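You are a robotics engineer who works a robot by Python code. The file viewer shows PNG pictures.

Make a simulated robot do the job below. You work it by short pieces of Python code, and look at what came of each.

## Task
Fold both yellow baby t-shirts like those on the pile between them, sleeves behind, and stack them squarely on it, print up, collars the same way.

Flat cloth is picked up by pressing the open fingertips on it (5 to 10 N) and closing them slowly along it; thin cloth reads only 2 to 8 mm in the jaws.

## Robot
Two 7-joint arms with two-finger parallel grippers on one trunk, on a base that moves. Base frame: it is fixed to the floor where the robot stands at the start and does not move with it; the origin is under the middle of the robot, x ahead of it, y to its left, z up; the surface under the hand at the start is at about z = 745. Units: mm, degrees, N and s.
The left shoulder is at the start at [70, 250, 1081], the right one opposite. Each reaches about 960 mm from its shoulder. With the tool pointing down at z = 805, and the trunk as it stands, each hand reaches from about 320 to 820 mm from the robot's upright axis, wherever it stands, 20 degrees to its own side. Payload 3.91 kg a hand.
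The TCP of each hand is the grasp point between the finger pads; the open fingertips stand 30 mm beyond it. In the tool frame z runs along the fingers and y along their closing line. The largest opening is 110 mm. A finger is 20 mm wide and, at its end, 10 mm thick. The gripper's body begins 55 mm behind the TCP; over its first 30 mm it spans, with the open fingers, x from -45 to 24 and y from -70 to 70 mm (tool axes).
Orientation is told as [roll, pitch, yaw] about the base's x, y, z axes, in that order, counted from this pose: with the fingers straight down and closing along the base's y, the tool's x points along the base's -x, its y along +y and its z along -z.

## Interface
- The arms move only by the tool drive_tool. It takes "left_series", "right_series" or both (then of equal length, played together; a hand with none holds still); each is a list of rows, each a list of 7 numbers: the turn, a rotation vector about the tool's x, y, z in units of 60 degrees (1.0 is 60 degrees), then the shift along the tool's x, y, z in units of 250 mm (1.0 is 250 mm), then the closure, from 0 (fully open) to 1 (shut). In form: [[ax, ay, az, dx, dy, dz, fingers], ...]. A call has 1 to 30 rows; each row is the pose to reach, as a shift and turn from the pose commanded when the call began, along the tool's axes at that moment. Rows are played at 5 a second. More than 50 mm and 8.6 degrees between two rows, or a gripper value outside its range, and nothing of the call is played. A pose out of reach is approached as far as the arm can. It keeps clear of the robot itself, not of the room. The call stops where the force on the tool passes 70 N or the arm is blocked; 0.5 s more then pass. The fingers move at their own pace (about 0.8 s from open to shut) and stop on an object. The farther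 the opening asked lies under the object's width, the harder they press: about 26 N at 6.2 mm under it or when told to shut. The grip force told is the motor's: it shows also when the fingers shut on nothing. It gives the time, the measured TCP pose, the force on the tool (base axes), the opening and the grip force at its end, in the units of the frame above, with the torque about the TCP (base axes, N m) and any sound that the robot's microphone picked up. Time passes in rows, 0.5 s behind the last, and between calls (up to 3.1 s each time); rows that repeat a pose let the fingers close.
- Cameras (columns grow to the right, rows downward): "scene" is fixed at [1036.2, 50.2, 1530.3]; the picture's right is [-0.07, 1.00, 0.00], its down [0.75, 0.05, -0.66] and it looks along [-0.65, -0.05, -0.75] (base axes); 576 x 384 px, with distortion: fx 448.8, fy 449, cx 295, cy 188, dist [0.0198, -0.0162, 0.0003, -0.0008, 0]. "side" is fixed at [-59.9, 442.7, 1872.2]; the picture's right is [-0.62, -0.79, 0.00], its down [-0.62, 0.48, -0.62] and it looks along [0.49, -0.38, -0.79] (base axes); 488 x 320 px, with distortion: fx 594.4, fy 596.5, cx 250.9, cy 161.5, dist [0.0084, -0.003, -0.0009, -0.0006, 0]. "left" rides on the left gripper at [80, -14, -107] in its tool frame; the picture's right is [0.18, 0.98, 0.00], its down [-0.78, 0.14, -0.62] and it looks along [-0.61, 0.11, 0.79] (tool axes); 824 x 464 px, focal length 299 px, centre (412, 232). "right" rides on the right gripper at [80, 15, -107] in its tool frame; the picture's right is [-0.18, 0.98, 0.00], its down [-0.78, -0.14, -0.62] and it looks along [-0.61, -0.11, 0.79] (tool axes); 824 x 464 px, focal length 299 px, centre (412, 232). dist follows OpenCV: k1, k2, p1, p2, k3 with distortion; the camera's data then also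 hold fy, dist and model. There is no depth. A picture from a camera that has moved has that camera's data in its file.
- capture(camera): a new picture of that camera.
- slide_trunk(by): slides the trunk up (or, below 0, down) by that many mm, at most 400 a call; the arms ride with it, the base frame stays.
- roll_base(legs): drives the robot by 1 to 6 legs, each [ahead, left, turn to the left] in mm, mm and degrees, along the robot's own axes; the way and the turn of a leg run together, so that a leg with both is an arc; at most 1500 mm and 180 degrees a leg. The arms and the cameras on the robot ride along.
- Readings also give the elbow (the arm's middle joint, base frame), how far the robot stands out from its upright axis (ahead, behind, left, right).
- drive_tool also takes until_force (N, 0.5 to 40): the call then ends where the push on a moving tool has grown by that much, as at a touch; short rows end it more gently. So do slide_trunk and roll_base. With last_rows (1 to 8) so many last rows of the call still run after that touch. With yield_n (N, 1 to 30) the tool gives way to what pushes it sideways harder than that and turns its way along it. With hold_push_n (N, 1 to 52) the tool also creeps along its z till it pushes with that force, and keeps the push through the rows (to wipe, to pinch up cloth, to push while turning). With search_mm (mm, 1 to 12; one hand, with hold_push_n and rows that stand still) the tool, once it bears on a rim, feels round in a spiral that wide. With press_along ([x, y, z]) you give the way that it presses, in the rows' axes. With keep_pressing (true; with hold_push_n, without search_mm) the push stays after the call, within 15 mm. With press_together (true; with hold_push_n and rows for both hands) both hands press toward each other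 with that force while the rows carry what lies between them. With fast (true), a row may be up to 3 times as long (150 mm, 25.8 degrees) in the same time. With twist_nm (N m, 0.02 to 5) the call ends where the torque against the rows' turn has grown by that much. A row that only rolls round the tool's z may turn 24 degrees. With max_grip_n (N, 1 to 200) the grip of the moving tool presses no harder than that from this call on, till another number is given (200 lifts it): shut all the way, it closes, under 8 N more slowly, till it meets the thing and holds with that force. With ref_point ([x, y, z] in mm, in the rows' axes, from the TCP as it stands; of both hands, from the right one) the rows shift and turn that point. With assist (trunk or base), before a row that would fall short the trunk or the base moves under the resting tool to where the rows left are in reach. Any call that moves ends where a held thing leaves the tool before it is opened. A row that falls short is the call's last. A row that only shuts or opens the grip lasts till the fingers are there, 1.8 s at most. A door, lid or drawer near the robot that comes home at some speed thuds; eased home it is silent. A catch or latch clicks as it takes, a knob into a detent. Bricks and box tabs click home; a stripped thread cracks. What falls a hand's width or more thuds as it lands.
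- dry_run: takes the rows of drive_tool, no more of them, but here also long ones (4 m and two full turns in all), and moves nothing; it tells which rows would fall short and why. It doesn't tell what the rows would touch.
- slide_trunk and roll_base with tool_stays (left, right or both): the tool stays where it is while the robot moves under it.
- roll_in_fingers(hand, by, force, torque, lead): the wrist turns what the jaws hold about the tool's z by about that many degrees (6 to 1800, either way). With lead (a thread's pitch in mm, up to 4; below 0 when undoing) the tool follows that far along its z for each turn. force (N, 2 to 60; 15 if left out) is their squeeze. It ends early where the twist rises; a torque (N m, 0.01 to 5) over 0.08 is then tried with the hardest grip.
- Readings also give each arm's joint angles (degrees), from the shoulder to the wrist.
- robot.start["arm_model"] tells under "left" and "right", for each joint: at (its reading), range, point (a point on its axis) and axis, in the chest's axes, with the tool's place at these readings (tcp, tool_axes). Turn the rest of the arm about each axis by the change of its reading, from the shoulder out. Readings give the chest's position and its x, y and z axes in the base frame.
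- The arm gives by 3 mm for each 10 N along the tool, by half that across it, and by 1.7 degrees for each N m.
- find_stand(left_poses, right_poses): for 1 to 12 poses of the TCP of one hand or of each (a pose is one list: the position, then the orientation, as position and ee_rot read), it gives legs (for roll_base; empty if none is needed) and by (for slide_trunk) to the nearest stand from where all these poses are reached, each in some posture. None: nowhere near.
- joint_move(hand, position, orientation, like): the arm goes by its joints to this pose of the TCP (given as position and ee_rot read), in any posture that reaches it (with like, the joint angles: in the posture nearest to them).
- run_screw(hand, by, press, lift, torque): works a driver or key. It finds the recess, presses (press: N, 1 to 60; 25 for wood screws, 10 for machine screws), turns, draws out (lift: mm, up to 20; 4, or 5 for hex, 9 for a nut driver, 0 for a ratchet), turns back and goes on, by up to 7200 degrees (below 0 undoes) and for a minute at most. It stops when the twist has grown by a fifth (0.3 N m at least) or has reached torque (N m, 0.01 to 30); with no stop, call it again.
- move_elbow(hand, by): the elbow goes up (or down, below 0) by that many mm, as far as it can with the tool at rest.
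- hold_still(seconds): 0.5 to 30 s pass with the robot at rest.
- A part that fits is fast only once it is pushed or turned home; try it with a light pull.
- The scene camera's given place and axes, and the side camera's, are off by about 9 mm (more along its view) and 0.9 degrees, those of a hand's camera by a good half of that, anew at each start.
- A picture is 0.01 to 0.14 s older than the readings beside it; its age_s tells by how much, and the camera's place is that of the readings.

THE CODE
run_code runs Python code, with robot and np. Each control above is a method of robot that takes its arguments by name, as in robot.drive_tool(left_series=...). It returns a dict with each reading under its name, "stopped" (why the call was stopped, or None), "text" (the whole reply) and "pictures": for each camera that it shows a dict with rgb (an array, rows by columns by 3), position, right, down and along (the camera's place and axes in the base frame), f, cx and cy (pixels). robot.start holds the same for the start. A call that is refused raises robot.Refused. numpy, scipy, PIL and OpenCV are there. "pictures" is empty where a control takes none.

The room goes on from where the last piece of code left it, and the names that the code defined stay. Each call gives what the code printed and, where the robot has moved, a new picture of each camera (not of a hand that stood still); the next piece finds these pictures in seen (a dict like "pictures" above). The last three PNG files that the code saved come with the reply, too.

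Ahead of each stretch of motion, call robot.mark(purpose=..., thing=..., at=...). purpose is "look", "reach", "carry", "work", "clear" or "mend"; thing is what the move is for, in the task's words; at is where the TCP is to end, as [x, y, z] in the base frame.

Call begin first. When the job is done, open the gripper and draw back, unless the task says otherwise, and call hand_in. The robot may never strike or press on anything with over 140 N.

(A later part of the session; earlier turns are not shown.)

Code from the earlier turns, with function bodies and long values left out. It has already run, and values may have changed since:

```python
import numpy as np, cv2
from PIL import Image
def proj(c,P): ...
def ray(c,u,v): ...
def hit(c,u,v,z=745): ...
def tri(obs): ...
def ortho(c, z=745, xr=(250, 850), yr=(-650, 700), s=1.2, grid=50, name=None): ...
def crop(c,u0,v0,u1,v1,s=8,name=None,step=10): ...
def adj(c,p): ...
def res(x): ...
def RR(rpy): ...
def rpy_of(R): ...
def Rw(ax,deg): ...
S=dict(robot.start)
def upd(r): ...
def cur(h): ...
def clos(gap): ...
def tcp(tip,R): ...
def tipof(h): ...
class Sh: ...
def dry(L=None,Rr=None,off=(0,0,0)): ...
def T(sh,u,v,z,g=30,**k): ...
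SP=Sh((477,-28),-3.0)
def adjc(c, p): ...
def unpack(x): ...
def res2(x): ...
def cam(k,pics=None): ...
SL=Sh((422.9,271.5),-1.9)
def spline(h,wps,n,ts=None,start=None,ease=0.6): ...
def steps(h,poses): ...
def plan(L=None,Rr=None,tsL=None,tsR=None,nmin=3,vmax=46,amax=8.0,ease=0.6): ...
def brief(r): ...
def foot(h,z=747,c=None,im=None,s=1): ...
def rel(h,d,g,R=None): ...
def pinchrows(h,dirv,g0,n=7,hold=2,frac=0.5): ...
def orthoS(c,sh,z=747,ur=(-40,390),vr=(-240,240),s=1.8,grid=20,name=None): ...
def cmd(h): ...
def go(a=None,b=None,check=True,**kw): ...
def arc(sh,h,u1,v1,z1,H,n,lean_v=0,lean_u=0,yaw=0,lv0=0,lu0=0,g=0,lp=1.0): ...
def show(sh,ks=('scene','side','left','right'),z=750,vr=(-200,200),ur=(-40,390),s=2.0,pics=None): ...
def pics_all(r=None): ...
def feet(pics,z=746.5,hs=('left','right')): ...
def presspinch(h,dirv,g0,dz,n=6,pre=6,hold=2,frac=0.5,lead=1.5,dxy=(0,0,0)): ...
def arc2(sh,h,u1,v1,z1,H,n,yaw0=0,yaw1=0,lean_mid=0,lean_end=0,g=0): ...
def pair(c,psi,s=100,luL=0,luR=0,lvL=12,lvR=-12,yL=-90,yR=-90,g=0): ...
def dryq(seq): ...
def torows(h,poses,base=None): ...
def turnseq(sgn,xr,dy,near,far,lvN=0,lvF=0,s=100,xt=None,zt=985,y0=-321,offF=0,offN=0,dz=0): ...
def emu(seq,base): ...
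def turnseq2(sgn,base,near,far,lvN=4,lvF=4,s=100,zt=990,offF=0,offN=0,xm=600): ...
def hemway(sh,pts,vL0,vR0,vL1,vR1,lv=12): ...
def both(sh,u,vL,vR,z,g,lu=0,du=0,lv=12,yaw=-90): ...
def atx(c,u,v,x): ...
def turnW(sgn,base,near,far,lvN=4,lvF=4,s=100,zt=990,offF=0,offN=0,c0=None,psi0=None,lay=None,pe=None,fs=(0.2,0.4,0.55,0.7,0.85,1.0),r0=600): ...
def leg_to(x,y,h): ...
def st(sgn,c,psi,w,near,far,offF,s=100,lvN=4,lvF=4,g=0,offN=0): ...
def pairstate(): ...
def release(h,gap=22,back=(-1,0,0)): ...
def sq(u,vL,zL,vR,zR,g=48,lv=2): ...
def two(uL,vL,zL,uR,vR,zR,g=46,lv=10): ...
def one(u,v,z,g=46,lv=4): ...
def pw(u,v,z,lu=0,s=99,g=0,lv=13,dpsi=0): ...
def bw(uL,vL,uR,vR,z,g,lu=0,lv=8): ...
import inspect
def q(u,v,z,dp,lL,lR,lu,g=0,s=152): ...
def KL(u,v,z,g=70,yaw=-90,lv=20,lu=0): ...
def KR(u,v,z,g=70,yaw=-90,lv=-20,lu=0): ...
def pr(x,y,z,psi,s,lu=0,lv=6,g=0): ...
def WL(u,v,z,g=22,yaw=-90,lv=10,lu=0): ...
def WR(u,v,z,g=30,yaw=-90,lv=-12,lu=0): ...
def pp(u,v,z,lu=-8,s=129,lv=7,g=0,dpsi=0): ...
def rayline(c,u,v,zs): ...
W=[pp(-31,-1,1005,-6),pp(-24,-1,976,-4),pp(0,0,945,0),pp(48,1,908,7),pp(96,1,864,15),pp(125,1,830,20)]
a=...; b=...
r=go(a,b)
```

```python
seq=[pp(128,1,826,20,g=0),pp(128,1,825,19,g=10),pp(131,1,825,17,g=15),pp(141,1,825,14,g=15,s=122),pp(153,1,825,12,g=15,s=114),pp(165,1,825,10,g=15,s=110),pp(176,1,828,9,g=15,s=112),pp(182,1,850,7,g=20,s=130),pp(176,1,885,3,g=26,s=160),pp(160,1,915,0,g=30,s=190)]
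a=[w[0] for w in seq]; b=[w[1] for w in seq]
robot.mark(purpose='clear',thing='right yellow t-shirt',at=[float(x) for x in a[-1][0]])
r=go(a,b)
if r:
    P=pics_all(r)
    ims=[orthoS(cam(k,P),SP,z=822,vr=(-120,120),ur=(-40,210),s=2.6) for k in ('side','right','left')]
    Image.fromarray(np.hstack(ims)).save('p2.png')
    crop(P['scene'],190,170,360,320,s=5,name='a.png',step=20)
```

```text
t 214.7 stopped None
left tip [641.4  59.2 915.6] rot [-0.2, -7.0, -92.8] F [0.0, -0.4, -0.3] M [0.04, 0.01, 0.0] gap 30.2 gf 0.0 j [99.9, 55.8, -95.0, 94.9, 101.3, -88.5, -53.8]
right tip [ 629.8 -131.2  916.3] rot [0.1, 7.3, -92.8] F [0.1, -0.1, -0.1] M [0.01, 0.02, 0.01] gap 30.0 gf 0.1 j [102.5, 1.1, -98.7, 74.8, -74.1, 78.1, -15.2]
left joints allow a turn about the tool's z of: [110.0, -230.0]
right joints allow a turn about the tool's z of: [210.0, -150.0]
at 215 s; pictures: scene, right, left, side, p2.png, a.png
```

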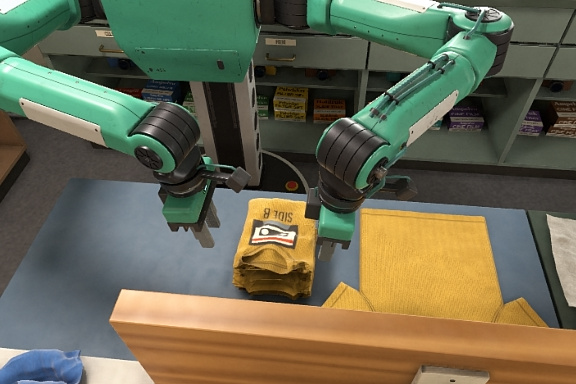

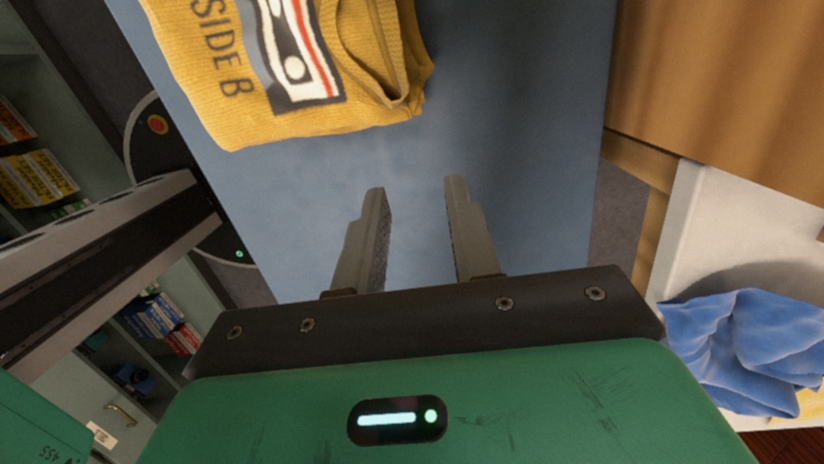

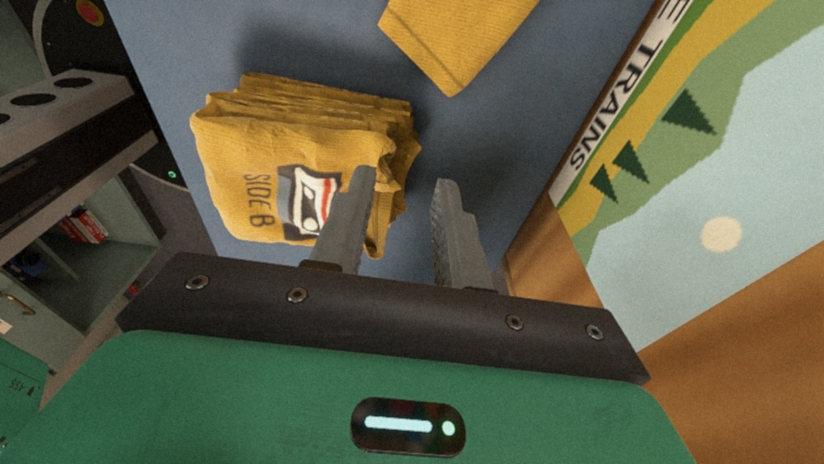

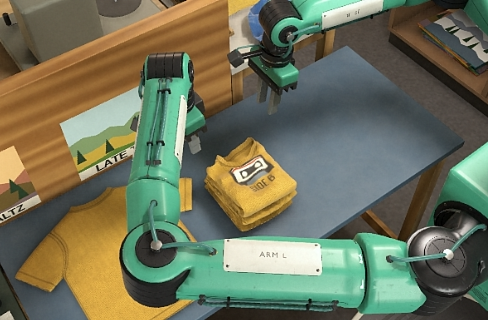

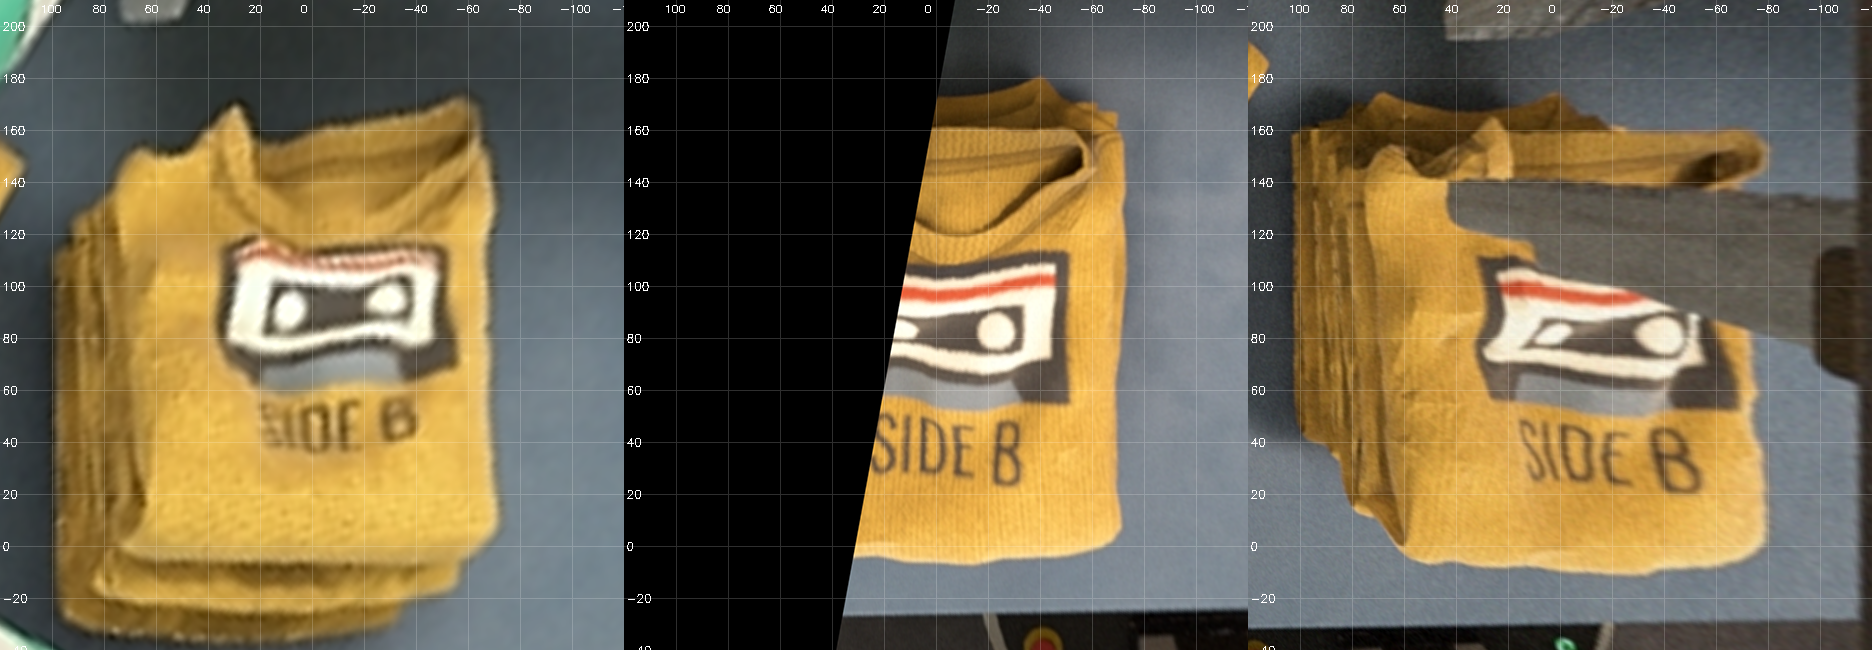

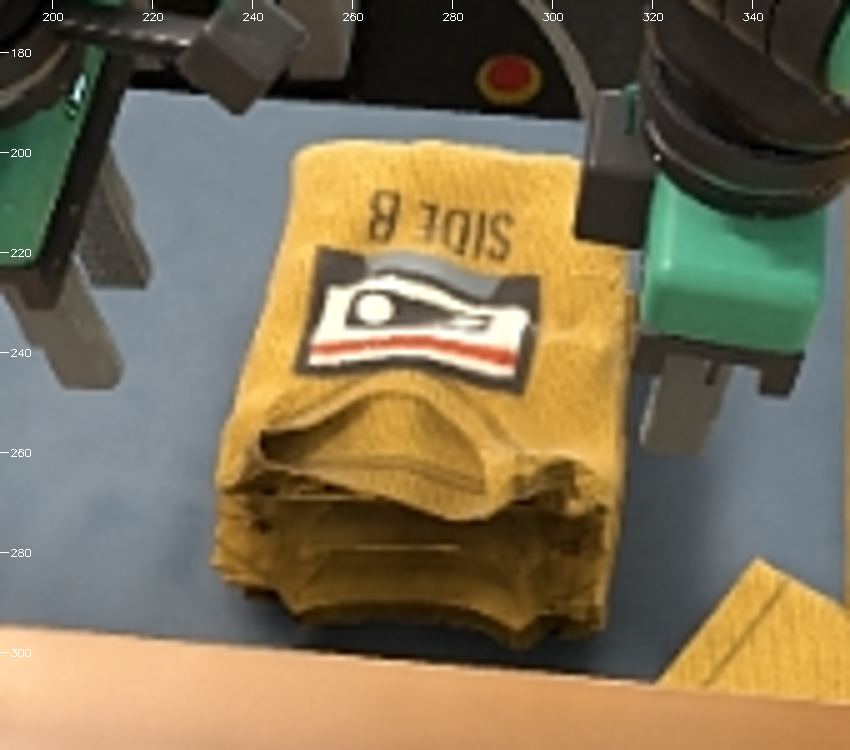

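```python
def LN(u,v,z,g=0,lv=0,lu=0,yaw=0): return T(SL,u,v,z,g=g,yaw=yaw,lean_v=lv,lean_u=lu)
farseq=[LN(255,191,790),LN(255,191,746),LN(255,80,830,lv=-5),LN(255,-29,760,lv=-15),LN(255,-75,755,lv=-15),LN(300,62,780),LN(300,62,747,lv=6),LN(262,160,755,lv=6),LN(262,30,880,lv=-5),LN(262,-105,765,lv=-15),LN(262,-135,765,lv=-15)]
nearseq=[LN(22,120,790),LN(22,120,746),LN(22,80,780,lv=-5),LN(22,44,758,lv=-15),LN(22,5,755,lv=-15),LN(50,62,780),LN(50,62,747,lv=6),LN(12,160,755,lv=6),LN(12,30,880,lv=-5),LN(12,-105,765,lv=-15),LN(12,-135,765,lv=-15)]
for base in ((10,280,0),(-20,280,0),(-20,200,0),(-20,340,0)):
    print(base,'Lfar:',dryq(emu(list(zip(farseq,nearseq)),base)))
    print(base,'Rfar:',dryq(emu(list(zip(nearseq,farseq)),base)))
show(SL,ks=('scene','side'),z=746,vr=(-260,360),ur=(-60,410),s=1.4,pics=robot.start['pictures'])
Image.fromarray(robot.start['pictures']['left']['rgb']).save('l0.png')
```

```text
(10, 280, 0) Lfar: left : row 11 (row 11: joint 2 at its end; short by 4.0 mm and 0.0 degrees
(10, 280, 0) Rfar: every row is in reach
(-20, 280, 0) Lfar: left : row 11 (row 11: joint 2 at its end; short by 31.0 mm and 0.0 degrees
(-20, 280, 0) Rfar: right : row 2, 8 (row 2: joint 2 at its end; short by 33.0 mm and 0.0 degrees
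(-20, 200, 0) Lfar: every row is in reach
(-20, 200, 0) Rfar: right : row 1, 2, 3, 6, 7, 8, 9 (row 1: joint 2 at its end; short by 68.0 mm and 30.0 degrees
(-20, 340, 0) Lfar: left : row 5, 10, 11 (row 5: joint 2 at its end; short by 29.0 mm and 0.0 degrees
(-20, 340, 0) Rfar: every row is in reach
at 215 s; pictures: scene, side, v0.png, l0.png
```

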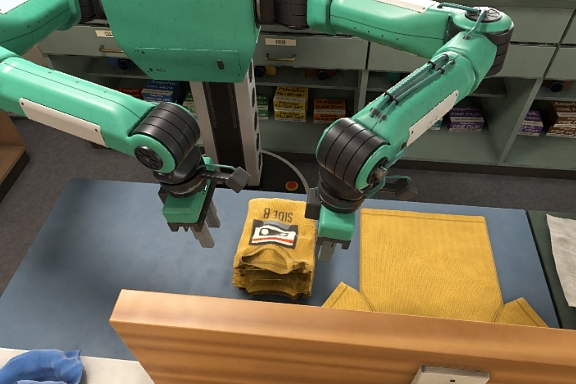

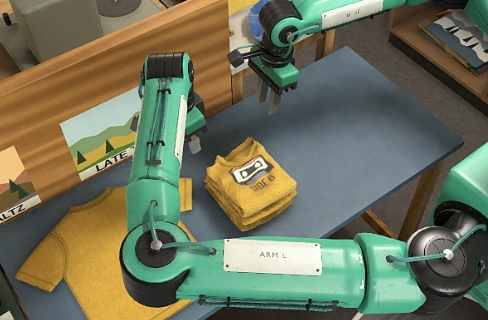

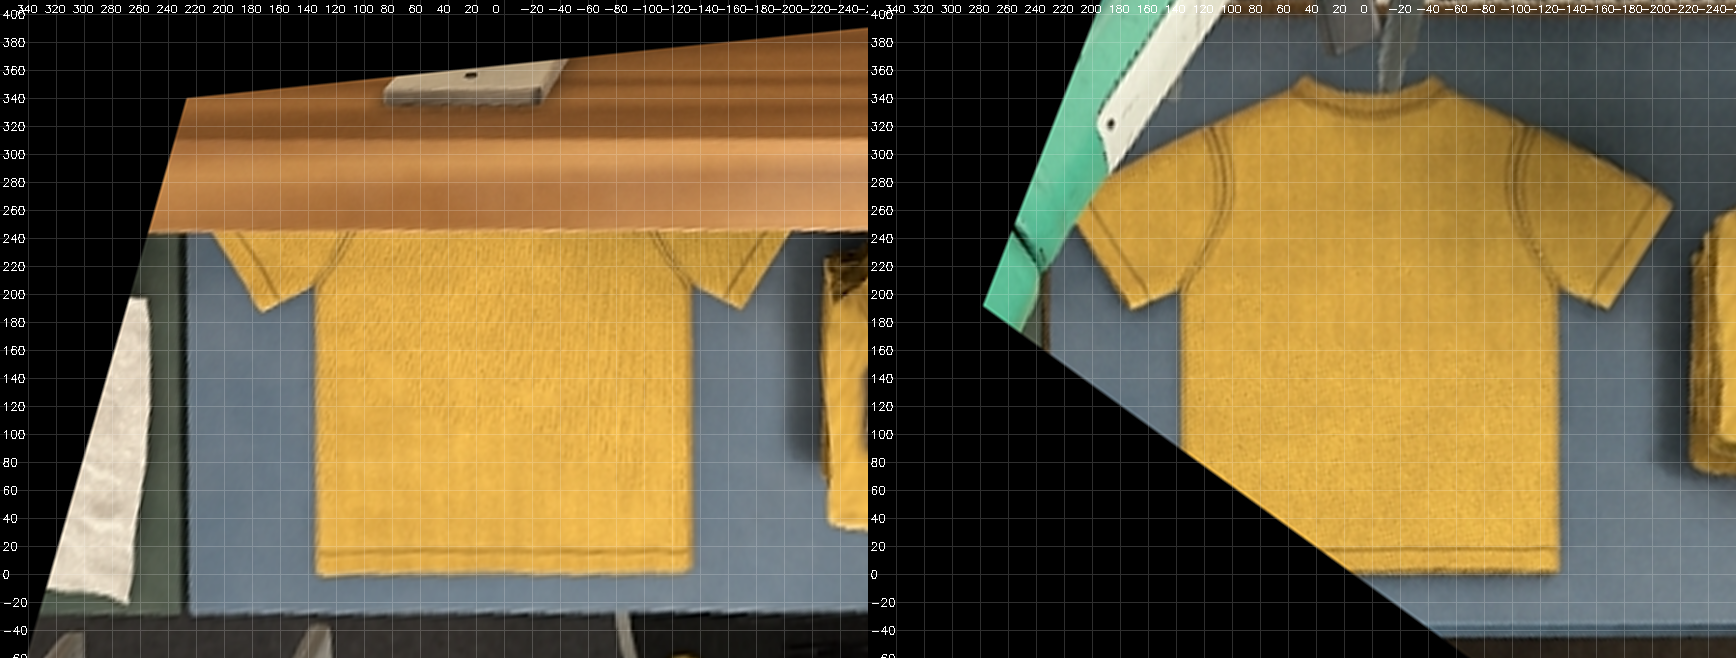

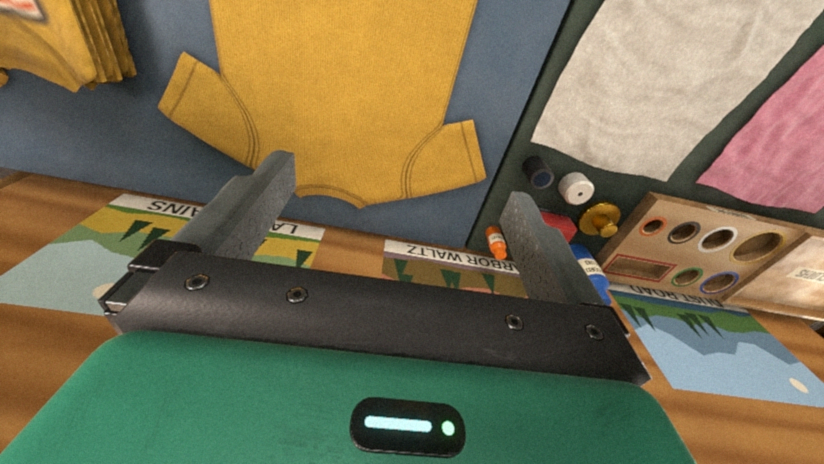

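```python
c0=cam('left',robot.start['pictures']); print(np.round(c0['position']))
for nm,u,v in (('dark',535,165),('dark top',543,180),('white',570,182),('white top',580,192),('red',555,228),('orange base',493,230),('orange top',502,256),('yellow',597,216),('blue base',580,252),('blue top',607,305)):
    print(nm,[np.round(hit(c0,u,v,z)[:2]) for z in (745,780,820)])
SH=[bwL for bwL in [pair(SL(275,-40,z),SL.a,100,luL=3,luR=3,lvL=12,lvR=-12) for z in (780,747)]]
SH+=[pair(SL(170,-40,900),SL.a,100,luL=-10,luR=-10,lvL=12,lvR=-12),pair(SL(60,-60,1100),SL.a,100,luL=-12,luR=-12,lvL=12,lvR=-12)]
SH+=[pp(u,1,z,lu,s=100,lv=12) for u,z,lu in ((150,1160,-14),(50,1035,-10),(-30,1035,-10),(0,970,-10),(125,850,-20))]
for base in ((25,215,0),(30,190,0),(30,170,0),(10,190,0)):
    print(base,'Lfar:',dryq(emu(list(zip(farseq,nearseq)),base)))
    print(base,'place:',dryq(emu(SH,base)))
```

```text
[ 515.  344. 1133.]
dark [array([661., 543.]), array([648., 525.]), array([632., 504.])]
dark top [array([680., 564.]), array([665., 544.]), array([648., 521.])]
white [array([676., 603.]), array([661., 580.]), array([645., 553.])]
white top [array([688., 626.]), array([673., 601.]), array([655., 572.])]
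red [array([757., 621.]), array([735., 596.]), array([710., 568.])]
orange base [array([780., 525.]), array([756., 508.]), array([729., 490.])]
orange top [array([831., 560.]), array([802., 540.]), array([770., 518.])]
yellow [array([723., 674.]), array([704., 644.]), array([683., 610.])]
blue base [array([797., 687.]), array([771., 656.]), array([742., 621.])]
blue top [array([916., 813.]), array([880., 771.]), array([838., 723.])]
(25, 215, 0) Lfar: every row is in reach
(25, 215, 0) place: every row is in reach
(30, 190, 0) Lfar: every row is in reach
(30, 190, 0) place: every row is in reach
(30, 170, 0) Lfar: every row is in reach
(30, 170, 0) place: every row is in reach
(10, 190, 0) Lfar: every row is in reach
(10, 190, 0) place: every row is in reach
at 215 s; pictures: scene, side
```

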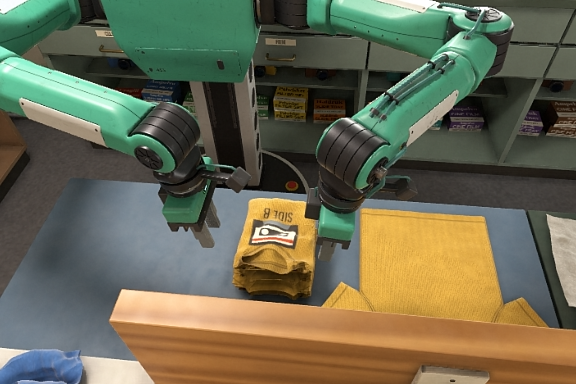

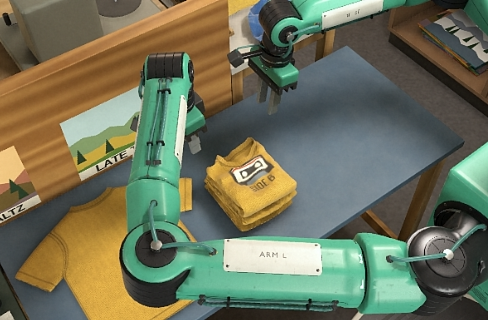

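```python
b=spline('right',[T(SP,85,-35,880,g=22,yaw=-70,lean_v=-4),T(SP,68,-20,845,g=22,yaw=-62)],5)
b+=[T(SP,68,-20,z,g=22,yaw=-62) for z in (828,818,815,815,826)]
robot.mark(purpose='work',thing='right yellow t-shirt',at=[float(x) for x in b[-2][0]])
b+=spline('right',[T(SP,62,-22,865,g=24,yaw=-50),(tcp((454,-75,890),SL.R(yaw=0)),SL.R(yaw=0),27)],9,start=b[-1])
r=go(None,b)
if r:
    robot.mark(purpose='reach',thing='left yellow t-shirt',at=[449.,391.,920.])
    r=upd(robot.roll_base(legs=[leg_to(25,200,0)])); brief(r); print(S['robot x, y, heading'])
    P=pics_all(r)
    ims=[orthoS(cam(k,P),SP,z=825,vr=(-120,120),ur=(-40,210),s=2.6) for k in ('side','scene')]
    Image.fromarray(np.hstack(ims)).save('p2.png')
```

```text
Traceback (most recent call last):
  File "code87", line 5, in <module>
    r=go(None,b)
  File "code18", line 13, in go
    r=upd(robot.drive_tool(**k,**kw)); brief(r); return r
          ~~~~~~~~~~~~~~~~^^^^^^^^^^
Refused: row 14 steps farther than a row can; nothing moved
at 215 s; pictures: scene, side
```

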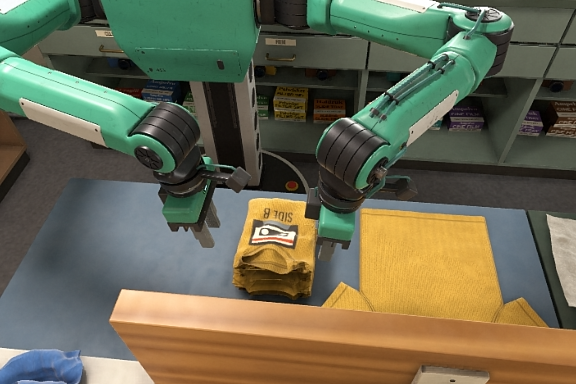

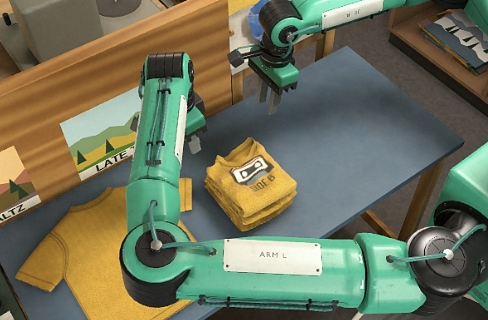

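```python
b=spline('right',[T(SP,85,-35,880,g=22,yaw=-70,lean_v=-4),T(SP,68,-20,845,g=22,yaw=-62)],6)
b+=[T(SP,68,-20,z,g=22,yaw=-62) for z in (828,818,815,815,826)]
robot.mark(purpose='work',thing='right yellow t-shirt',at=[float(x) for x in b[-2][0]])
b+=spline('right',[T(SP,62,-22,865,g=24,yaw=-50),(tcp((454,-75,890),SL.R(yaw=-25)),SL.R(yaw=-25),27)],7,start=b[-1],ease=0.4)
print(steps('right',b))
r=go(None,b)
if r:
    robot.mark(purpose='reach',thing='left yellow t-shirt',at=[449.,391.,920.])
    r=upd(robot.roll_base(legs=[leg_to(25,200,0)])); brief(r); print(S['robot x, y, heading'])
    P=pics_all(r)
    ims=[orthoS(cam(k,P),SP,z=825,vr=(-120,120),ur=(-40,210),s=2.6) for k in ('side','scene')]
    Image.fromarray(np.hstack(ims)).save('p2.png')
```

```text
(np.float64(31.631171278690474), 6.65742367818826)
t 219.3 stopped None
left tip [641.2  58.7 915.6] rot [-0.2, -7.0, -92.8] F [0.2, -0.2, -0.4] M [0.02, 0.05, -0.01] gap 30.2 gf 0.2 j [99.8, 55.8, -95.1, 94.9, 101.2, -88.4, -53.7]
right tip [455.6 -74.6 888.6] rot [-0.1, -0.2, -27.3] F [-0.1, 0.0, -0.2] M [-0.01, -0.01, 0.01] gap 27.3 gf 0.1 j [102.3, -8.2, -96.6, 91.9, -78.3, 81.6, -54.2]
right joints allow a turn about the tool's z of: [240.0, -110.0]
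t 222.5 stopped None
left tip [634.8 524.  915.6] rot [-0.2, -7.1, -92.6] F [0.0, -0.5, -0.7] M [0.06, 0.01, 0.0] gap 30.2 gf 0.0 j [99.8, 55.8, -95.1, 94.9, 101.3, -88.4, -53.7]
right tip [449.6 390.3 888.6] rot [-0.1, -0.1, -26.7] F [-0.1, 0.1, 0.0] M [-0.01, -0.01, 0.0] gap 27.3 gf 0.0 j [102.2, -8.2, -96.5, 91.8, -78.3, 81.5, -54.7]
[24.8, 194.3, 0.3]
at 222 s; pictures: scene, right, left, side, p2.png
```

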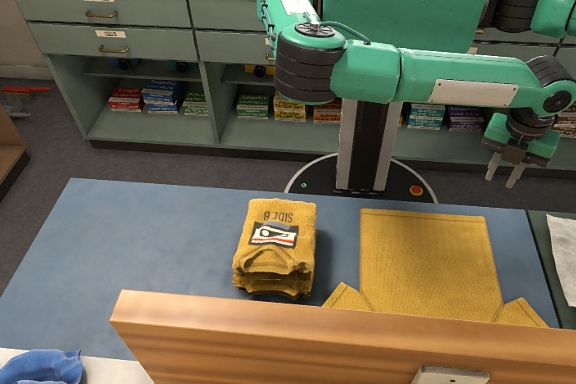

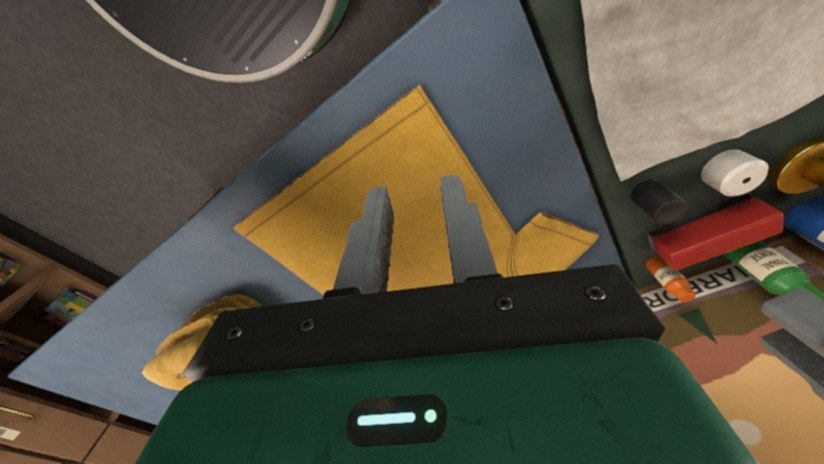

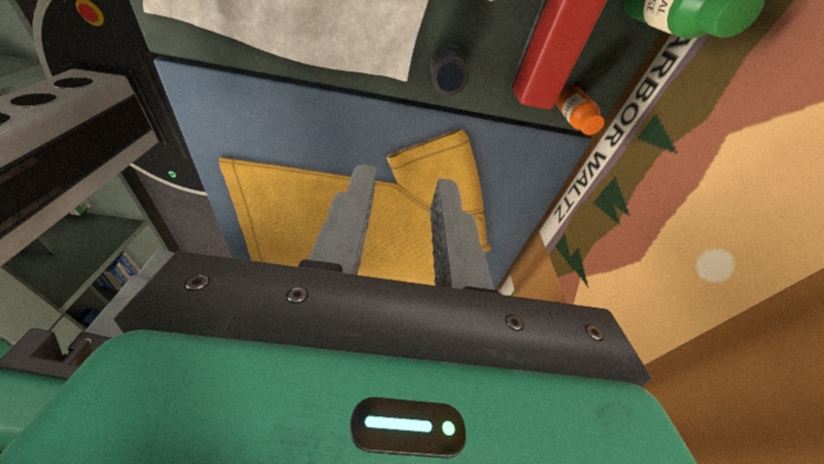

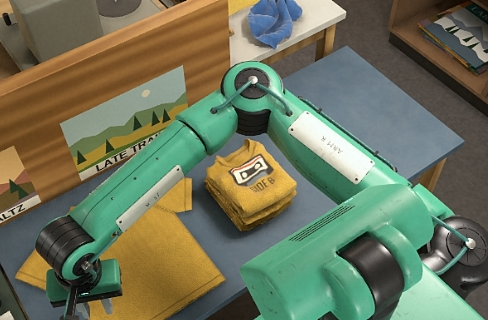

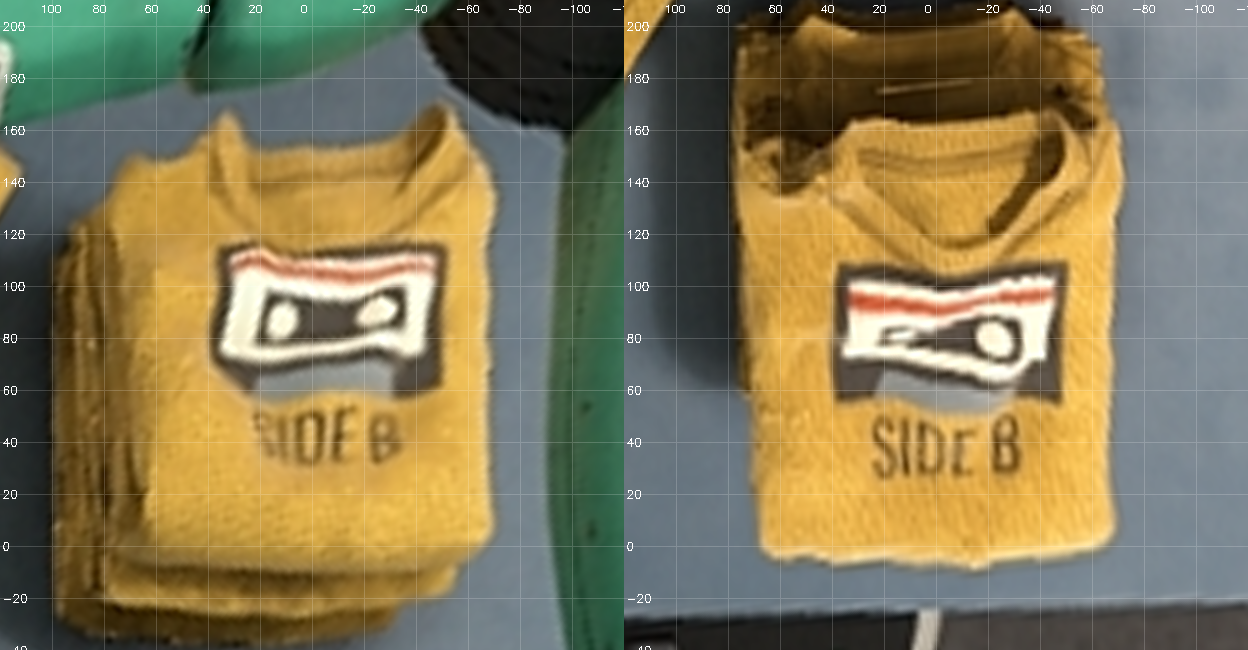

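```python
cl,cr=cam('left',P),cam('right',P)
for nm,(u,v) in (('hem+',(420,85)),('hem-',(234,228)),('tip',(600,235)),('cuff',(541,211))): print('R',nm,np.round(SL.inv(hit(cr,u,v,746)),1))
for nm,(u,v) in (('hem+',(219,158)),('cuff',(387,157)),('tip',(464,129)),('collar',(491,250))): print('L',nm,np.round(SL.inv(hit(cl,u,v,746)),1))
for nm,a_,b_ in (('orange top',(593,125),(686,297)),('dark top',(451,76),(672,210)),('green top',(735,12),(812,300))):
    p,e=tri([(cl,*a_),(cr,*b_)]); print(nm,np.round(p),np.round(e,1))
print('wall foot',[np.round(hit(cl,u,v,743.5)) for u,v in ((590,138),(545,215),(503,280))])
show(SL,ks=('left','right'),z=746,vr=(-20,300),ur=(-40,410),s=2.0,pics=P)
```

```text
R hem+ [  5.2 137.9 746. ]
R hem- [   6.6 -128.4  746. ]
R tip [265.5 221.3 746. ]
R cuff [191.4 176.  746. ]
L hem+ [4.000e-01 1.338e+02 7.460e+02]
L cuff [190.  171.7 746. ]
L tip [264.5 219.4 746. ]
L collar [357.5  46.8 746. ]
orange top [785. 527. 802.] [0.4 0.4]
dark top [664. 542. 784.] [1.1 1.1]
green top [802. 611. 837.] [0.3 0.3]
wall foot [array([827., 491., 744.]), array([830., 382., 744.]), array([826., 236., 744.])]
at 222 s; pictures: v0.png
```

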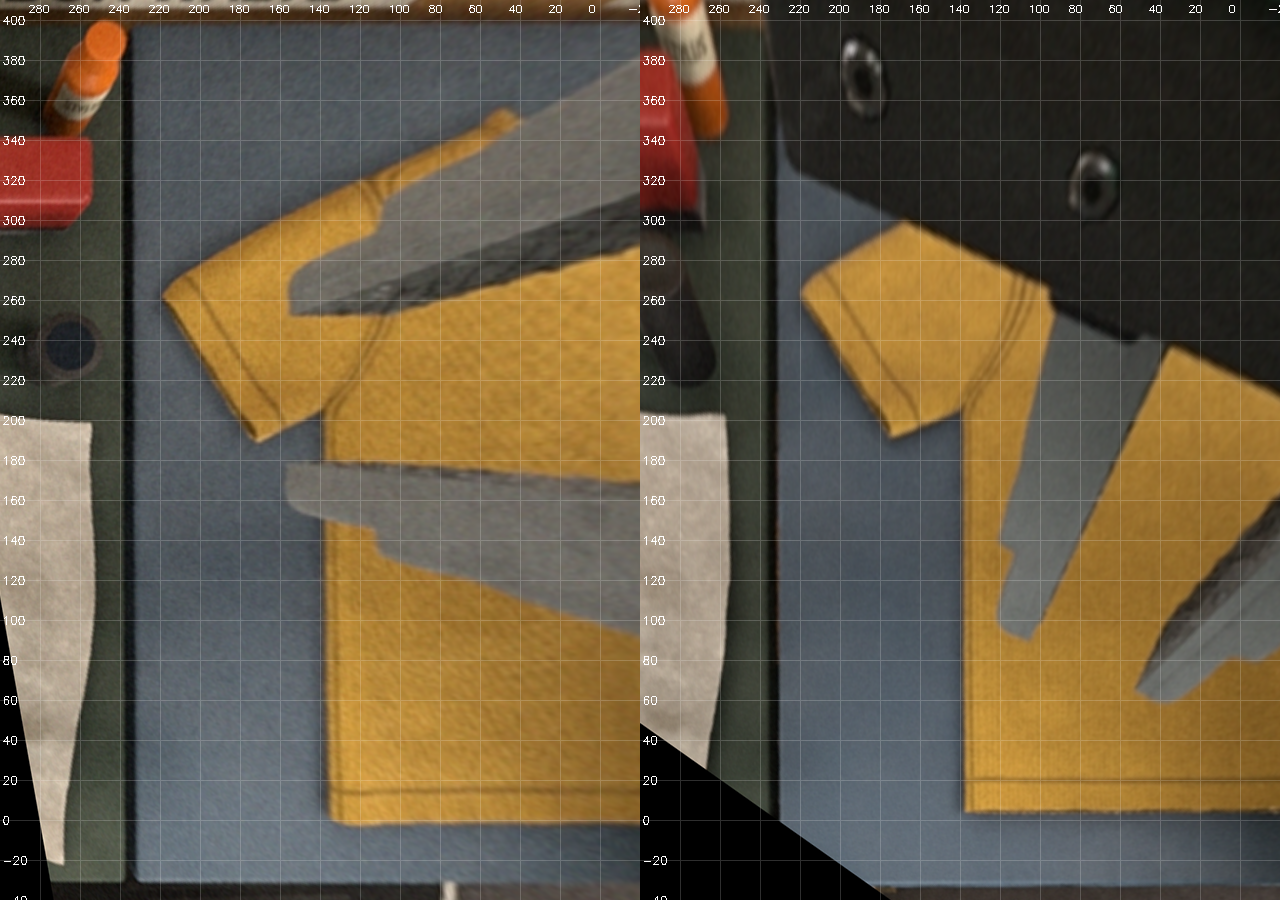

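```python
def shf(sh,du,dv,da=0):
    o=sh(du,dv,0); return Sh((o[0],o[1]),sh.a+da)
SLl=shf(SL,0.5,2); SLr=shf(SL,4,4)
L=[T(SLl,245,200,850,g=28,yaw=-25),T(SLl,254,192,772,g=28)]
Rr=[T(SLr,22,120,772,g=27)]
a,b=plan(L,Rr,nmin=8,ease=0.4)
robot.mark(purpose='reach',thing='left yellow t-shirt',at=[float(x) for x in T(SLl,254,180,746)[0]])
r=go(a,b)
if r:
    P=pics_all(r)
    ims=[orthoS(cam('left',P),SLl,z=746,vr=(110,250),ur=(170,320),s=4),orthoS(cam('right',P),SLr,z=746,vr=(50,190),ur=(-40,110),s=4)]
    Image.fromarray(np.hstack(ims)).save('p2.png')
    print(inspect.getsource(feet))
```

```text
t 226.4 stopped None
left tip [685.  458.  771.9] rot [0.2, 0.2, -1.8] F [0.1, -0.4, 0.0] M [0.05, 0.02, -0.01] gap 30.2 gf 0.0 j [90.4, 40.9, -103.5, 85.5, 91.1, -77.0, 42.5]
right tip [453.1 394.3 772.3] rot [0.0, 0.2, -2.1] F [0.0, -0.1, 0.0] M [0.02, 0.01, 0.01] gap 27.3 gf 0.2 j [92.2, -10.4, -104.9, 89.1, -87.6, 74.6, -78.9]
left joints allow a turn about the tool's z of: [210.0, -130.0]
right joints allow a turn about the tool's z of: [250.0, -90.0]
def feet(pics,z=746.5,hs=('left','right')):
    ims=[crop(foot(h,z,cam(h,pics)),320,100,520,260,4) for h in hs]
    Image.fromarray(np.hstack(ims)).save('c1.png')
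at 226 s; pictures: scene, right, left, side, p2.png
```

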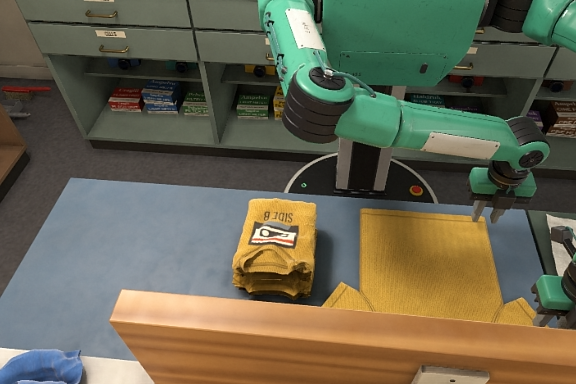

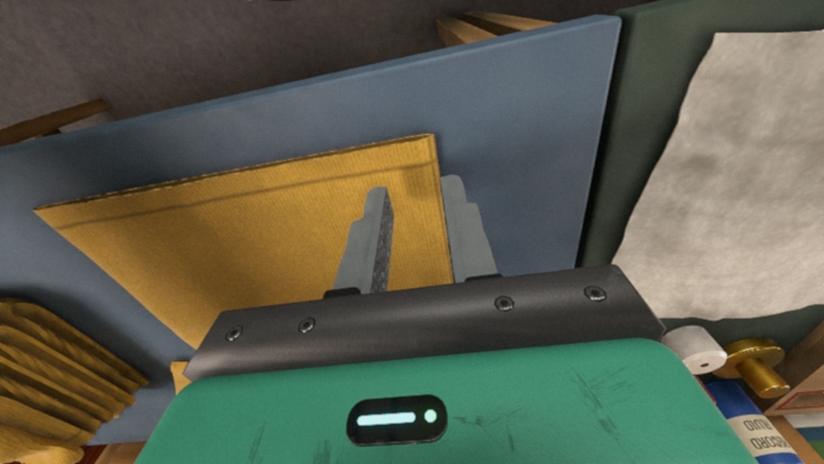

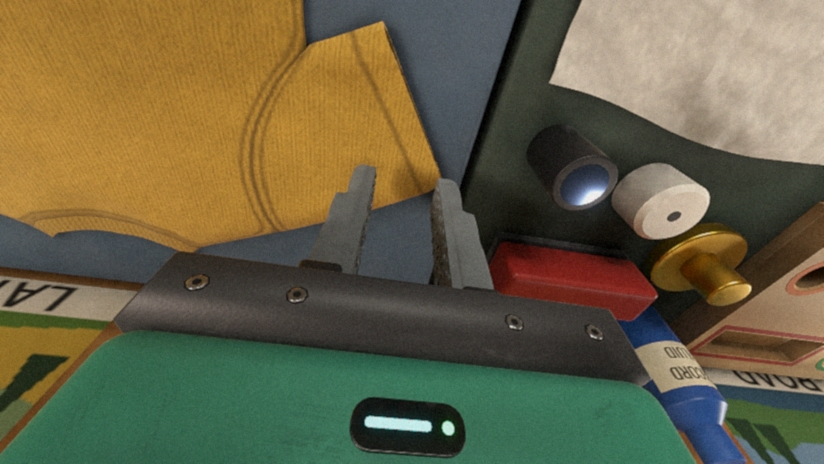

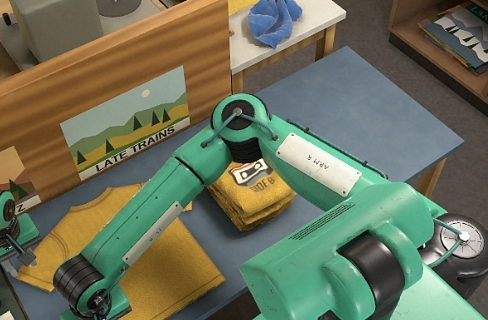

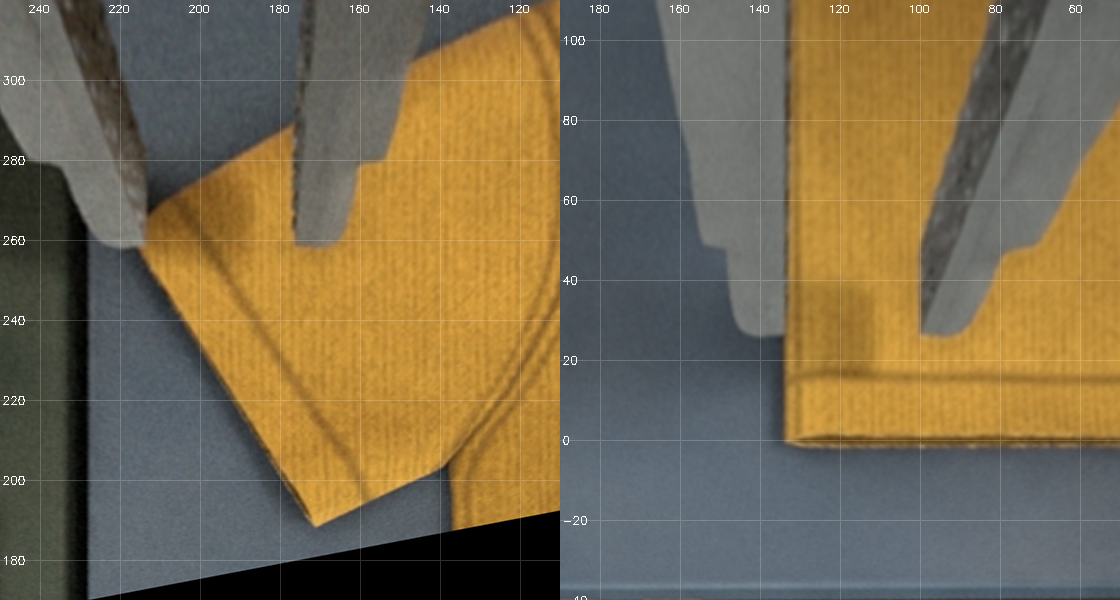

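```python
a=presspinch('left',-SL.v,30,772-749,n=6,pre=5,dxy=SL.u*1-SL.v*1); b=presspinch('right',-SL.v,27.3,772.3-749,n=6,pre=5,dxy=-SL.v*2.5-SL.u*2)
r=go(a,b,check=False,hold_push_n=7)
P=pics_all(r); print(SLl.inv(tipof('left')),SLr.inv(tipof('right')))
```

```text
t 233.9 stopped None
left tip [685.8 442.9 744.4] rot [0.1, -0.2, -1.8] F [-0.6, 1.2, 7.1] M [0.1, 0.09, -0.01] gap 3.2 gf 25.8 j [87.4, 39.0, -103.2, 84.2, 89.1, -74.9, 43.7]
right tip [450.8 380.9 745.7] rot [0.1, -0.2, -1.9] F [0.1, 2.2, 7.0] M [0.0, 0.0, 0.0] gap 2.0 gf 10.3 j [90.4, -9.2, -107.3, 90.6, -90.3, 72.5, -78.1]
left joints allow a turn about the tool's z of: [210.0, -130.0]
right joints allow a turn about the tool's z of: [250.0, -90.0]
[256.57734701 178.07149043 744.40022846] [ 20.26225887 106.31392743 745.70022846]
at 234 s; pictures: scene, right, left, side
```

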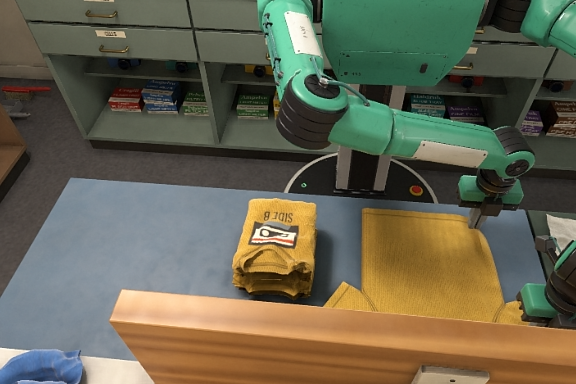

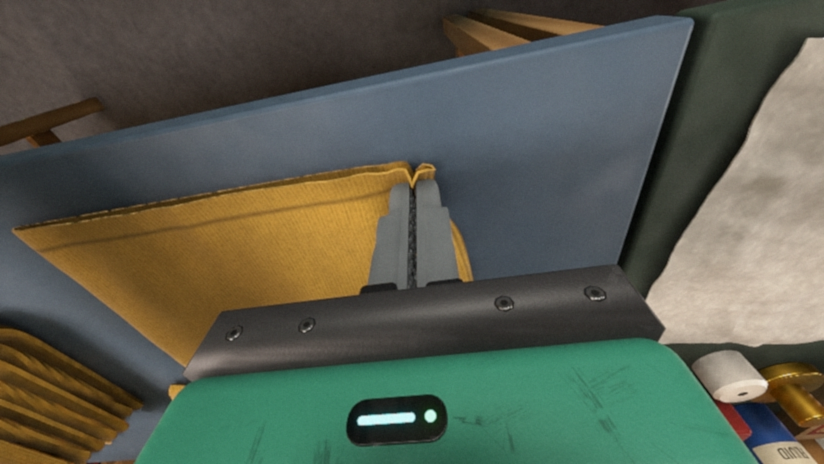

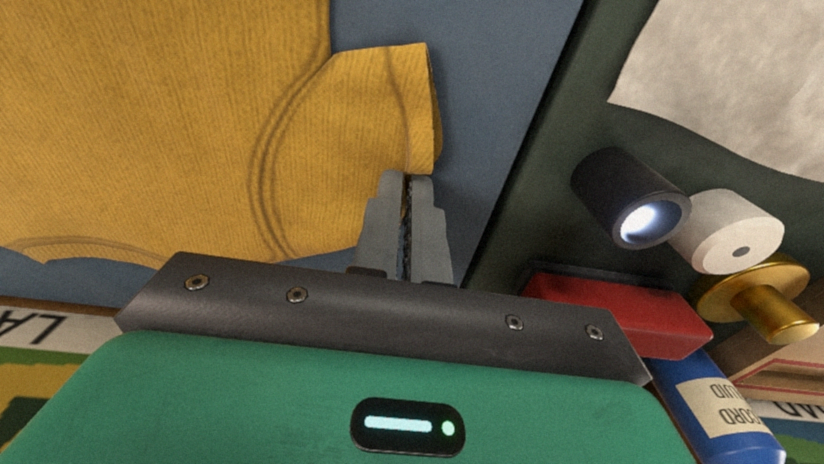

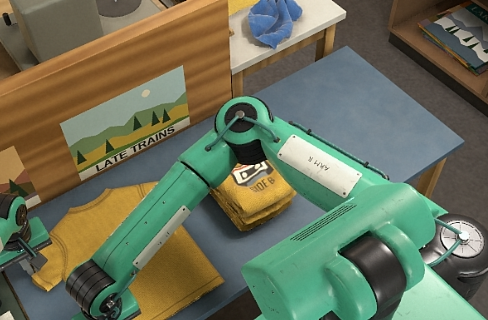

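```python
S['left_finger_gap']=S['right_finger_gap']=0
L=[T(SLl,257,v,z,g=0,lean_v=lv) for v,z,lv in ((160,770,-1),(120,803,-4),(78,832,-8),(30,805,-12),(-10,775,-15),(-25,759,-15))]
Rr=[T(SLr,20,v,z,g=0,lean_v=lv) for v,z,lv in ((106,751,-1),(98,760,-4),(76,773,-8),(62,768,-12),(51,761,-15),(47,757,-15))]
ts=[0.13,0.32,0.52,0.72,0.9,1]
a,b=plan(L,Rr,tsL=ts,tsR=ts,nmin=13)
robot.mark(purpose='work',thing='left yellow t-shirt',at=[float(x) for x in a[-1][0]])
r=go(a,b)
if r:
    P=pics_all(r); show(SL,ks=('left','right','scene','side'),z=748,vr=(-230,150),ur=(-40,390),s=1.9,pics=P)
```

```text
t 237.3 stopped None
left tip [678.7 239.7 758.7] rot [14.9, 0.1, -1.9] F [-0.2, -0.3, -0.1] M [0.04, 0.02, 0.0] gap 3.2 gf 25.9 j [89.6, 9.4, -106.0, 73.1, 87.1, -87.6, 62.2]
right tip [448.6 320.1 756.8] rot [14.9, 0.4, -1.9] F [0.5, 0.0, 0.0] M [-0.02, 0.04, 0.02] gap 2.0 gf 10.0 j [89.3, 7.8, -106.0, 108.2, -99.5, 60.5, -75.3]
left joints allow a turn about the tool's z of: [230.0, -110.0]
right joints allow a turn about the tool's z of: [280.0, -90.0]
at 237 s; pictures: scene, right, left, side, v0.png, v1.png
```

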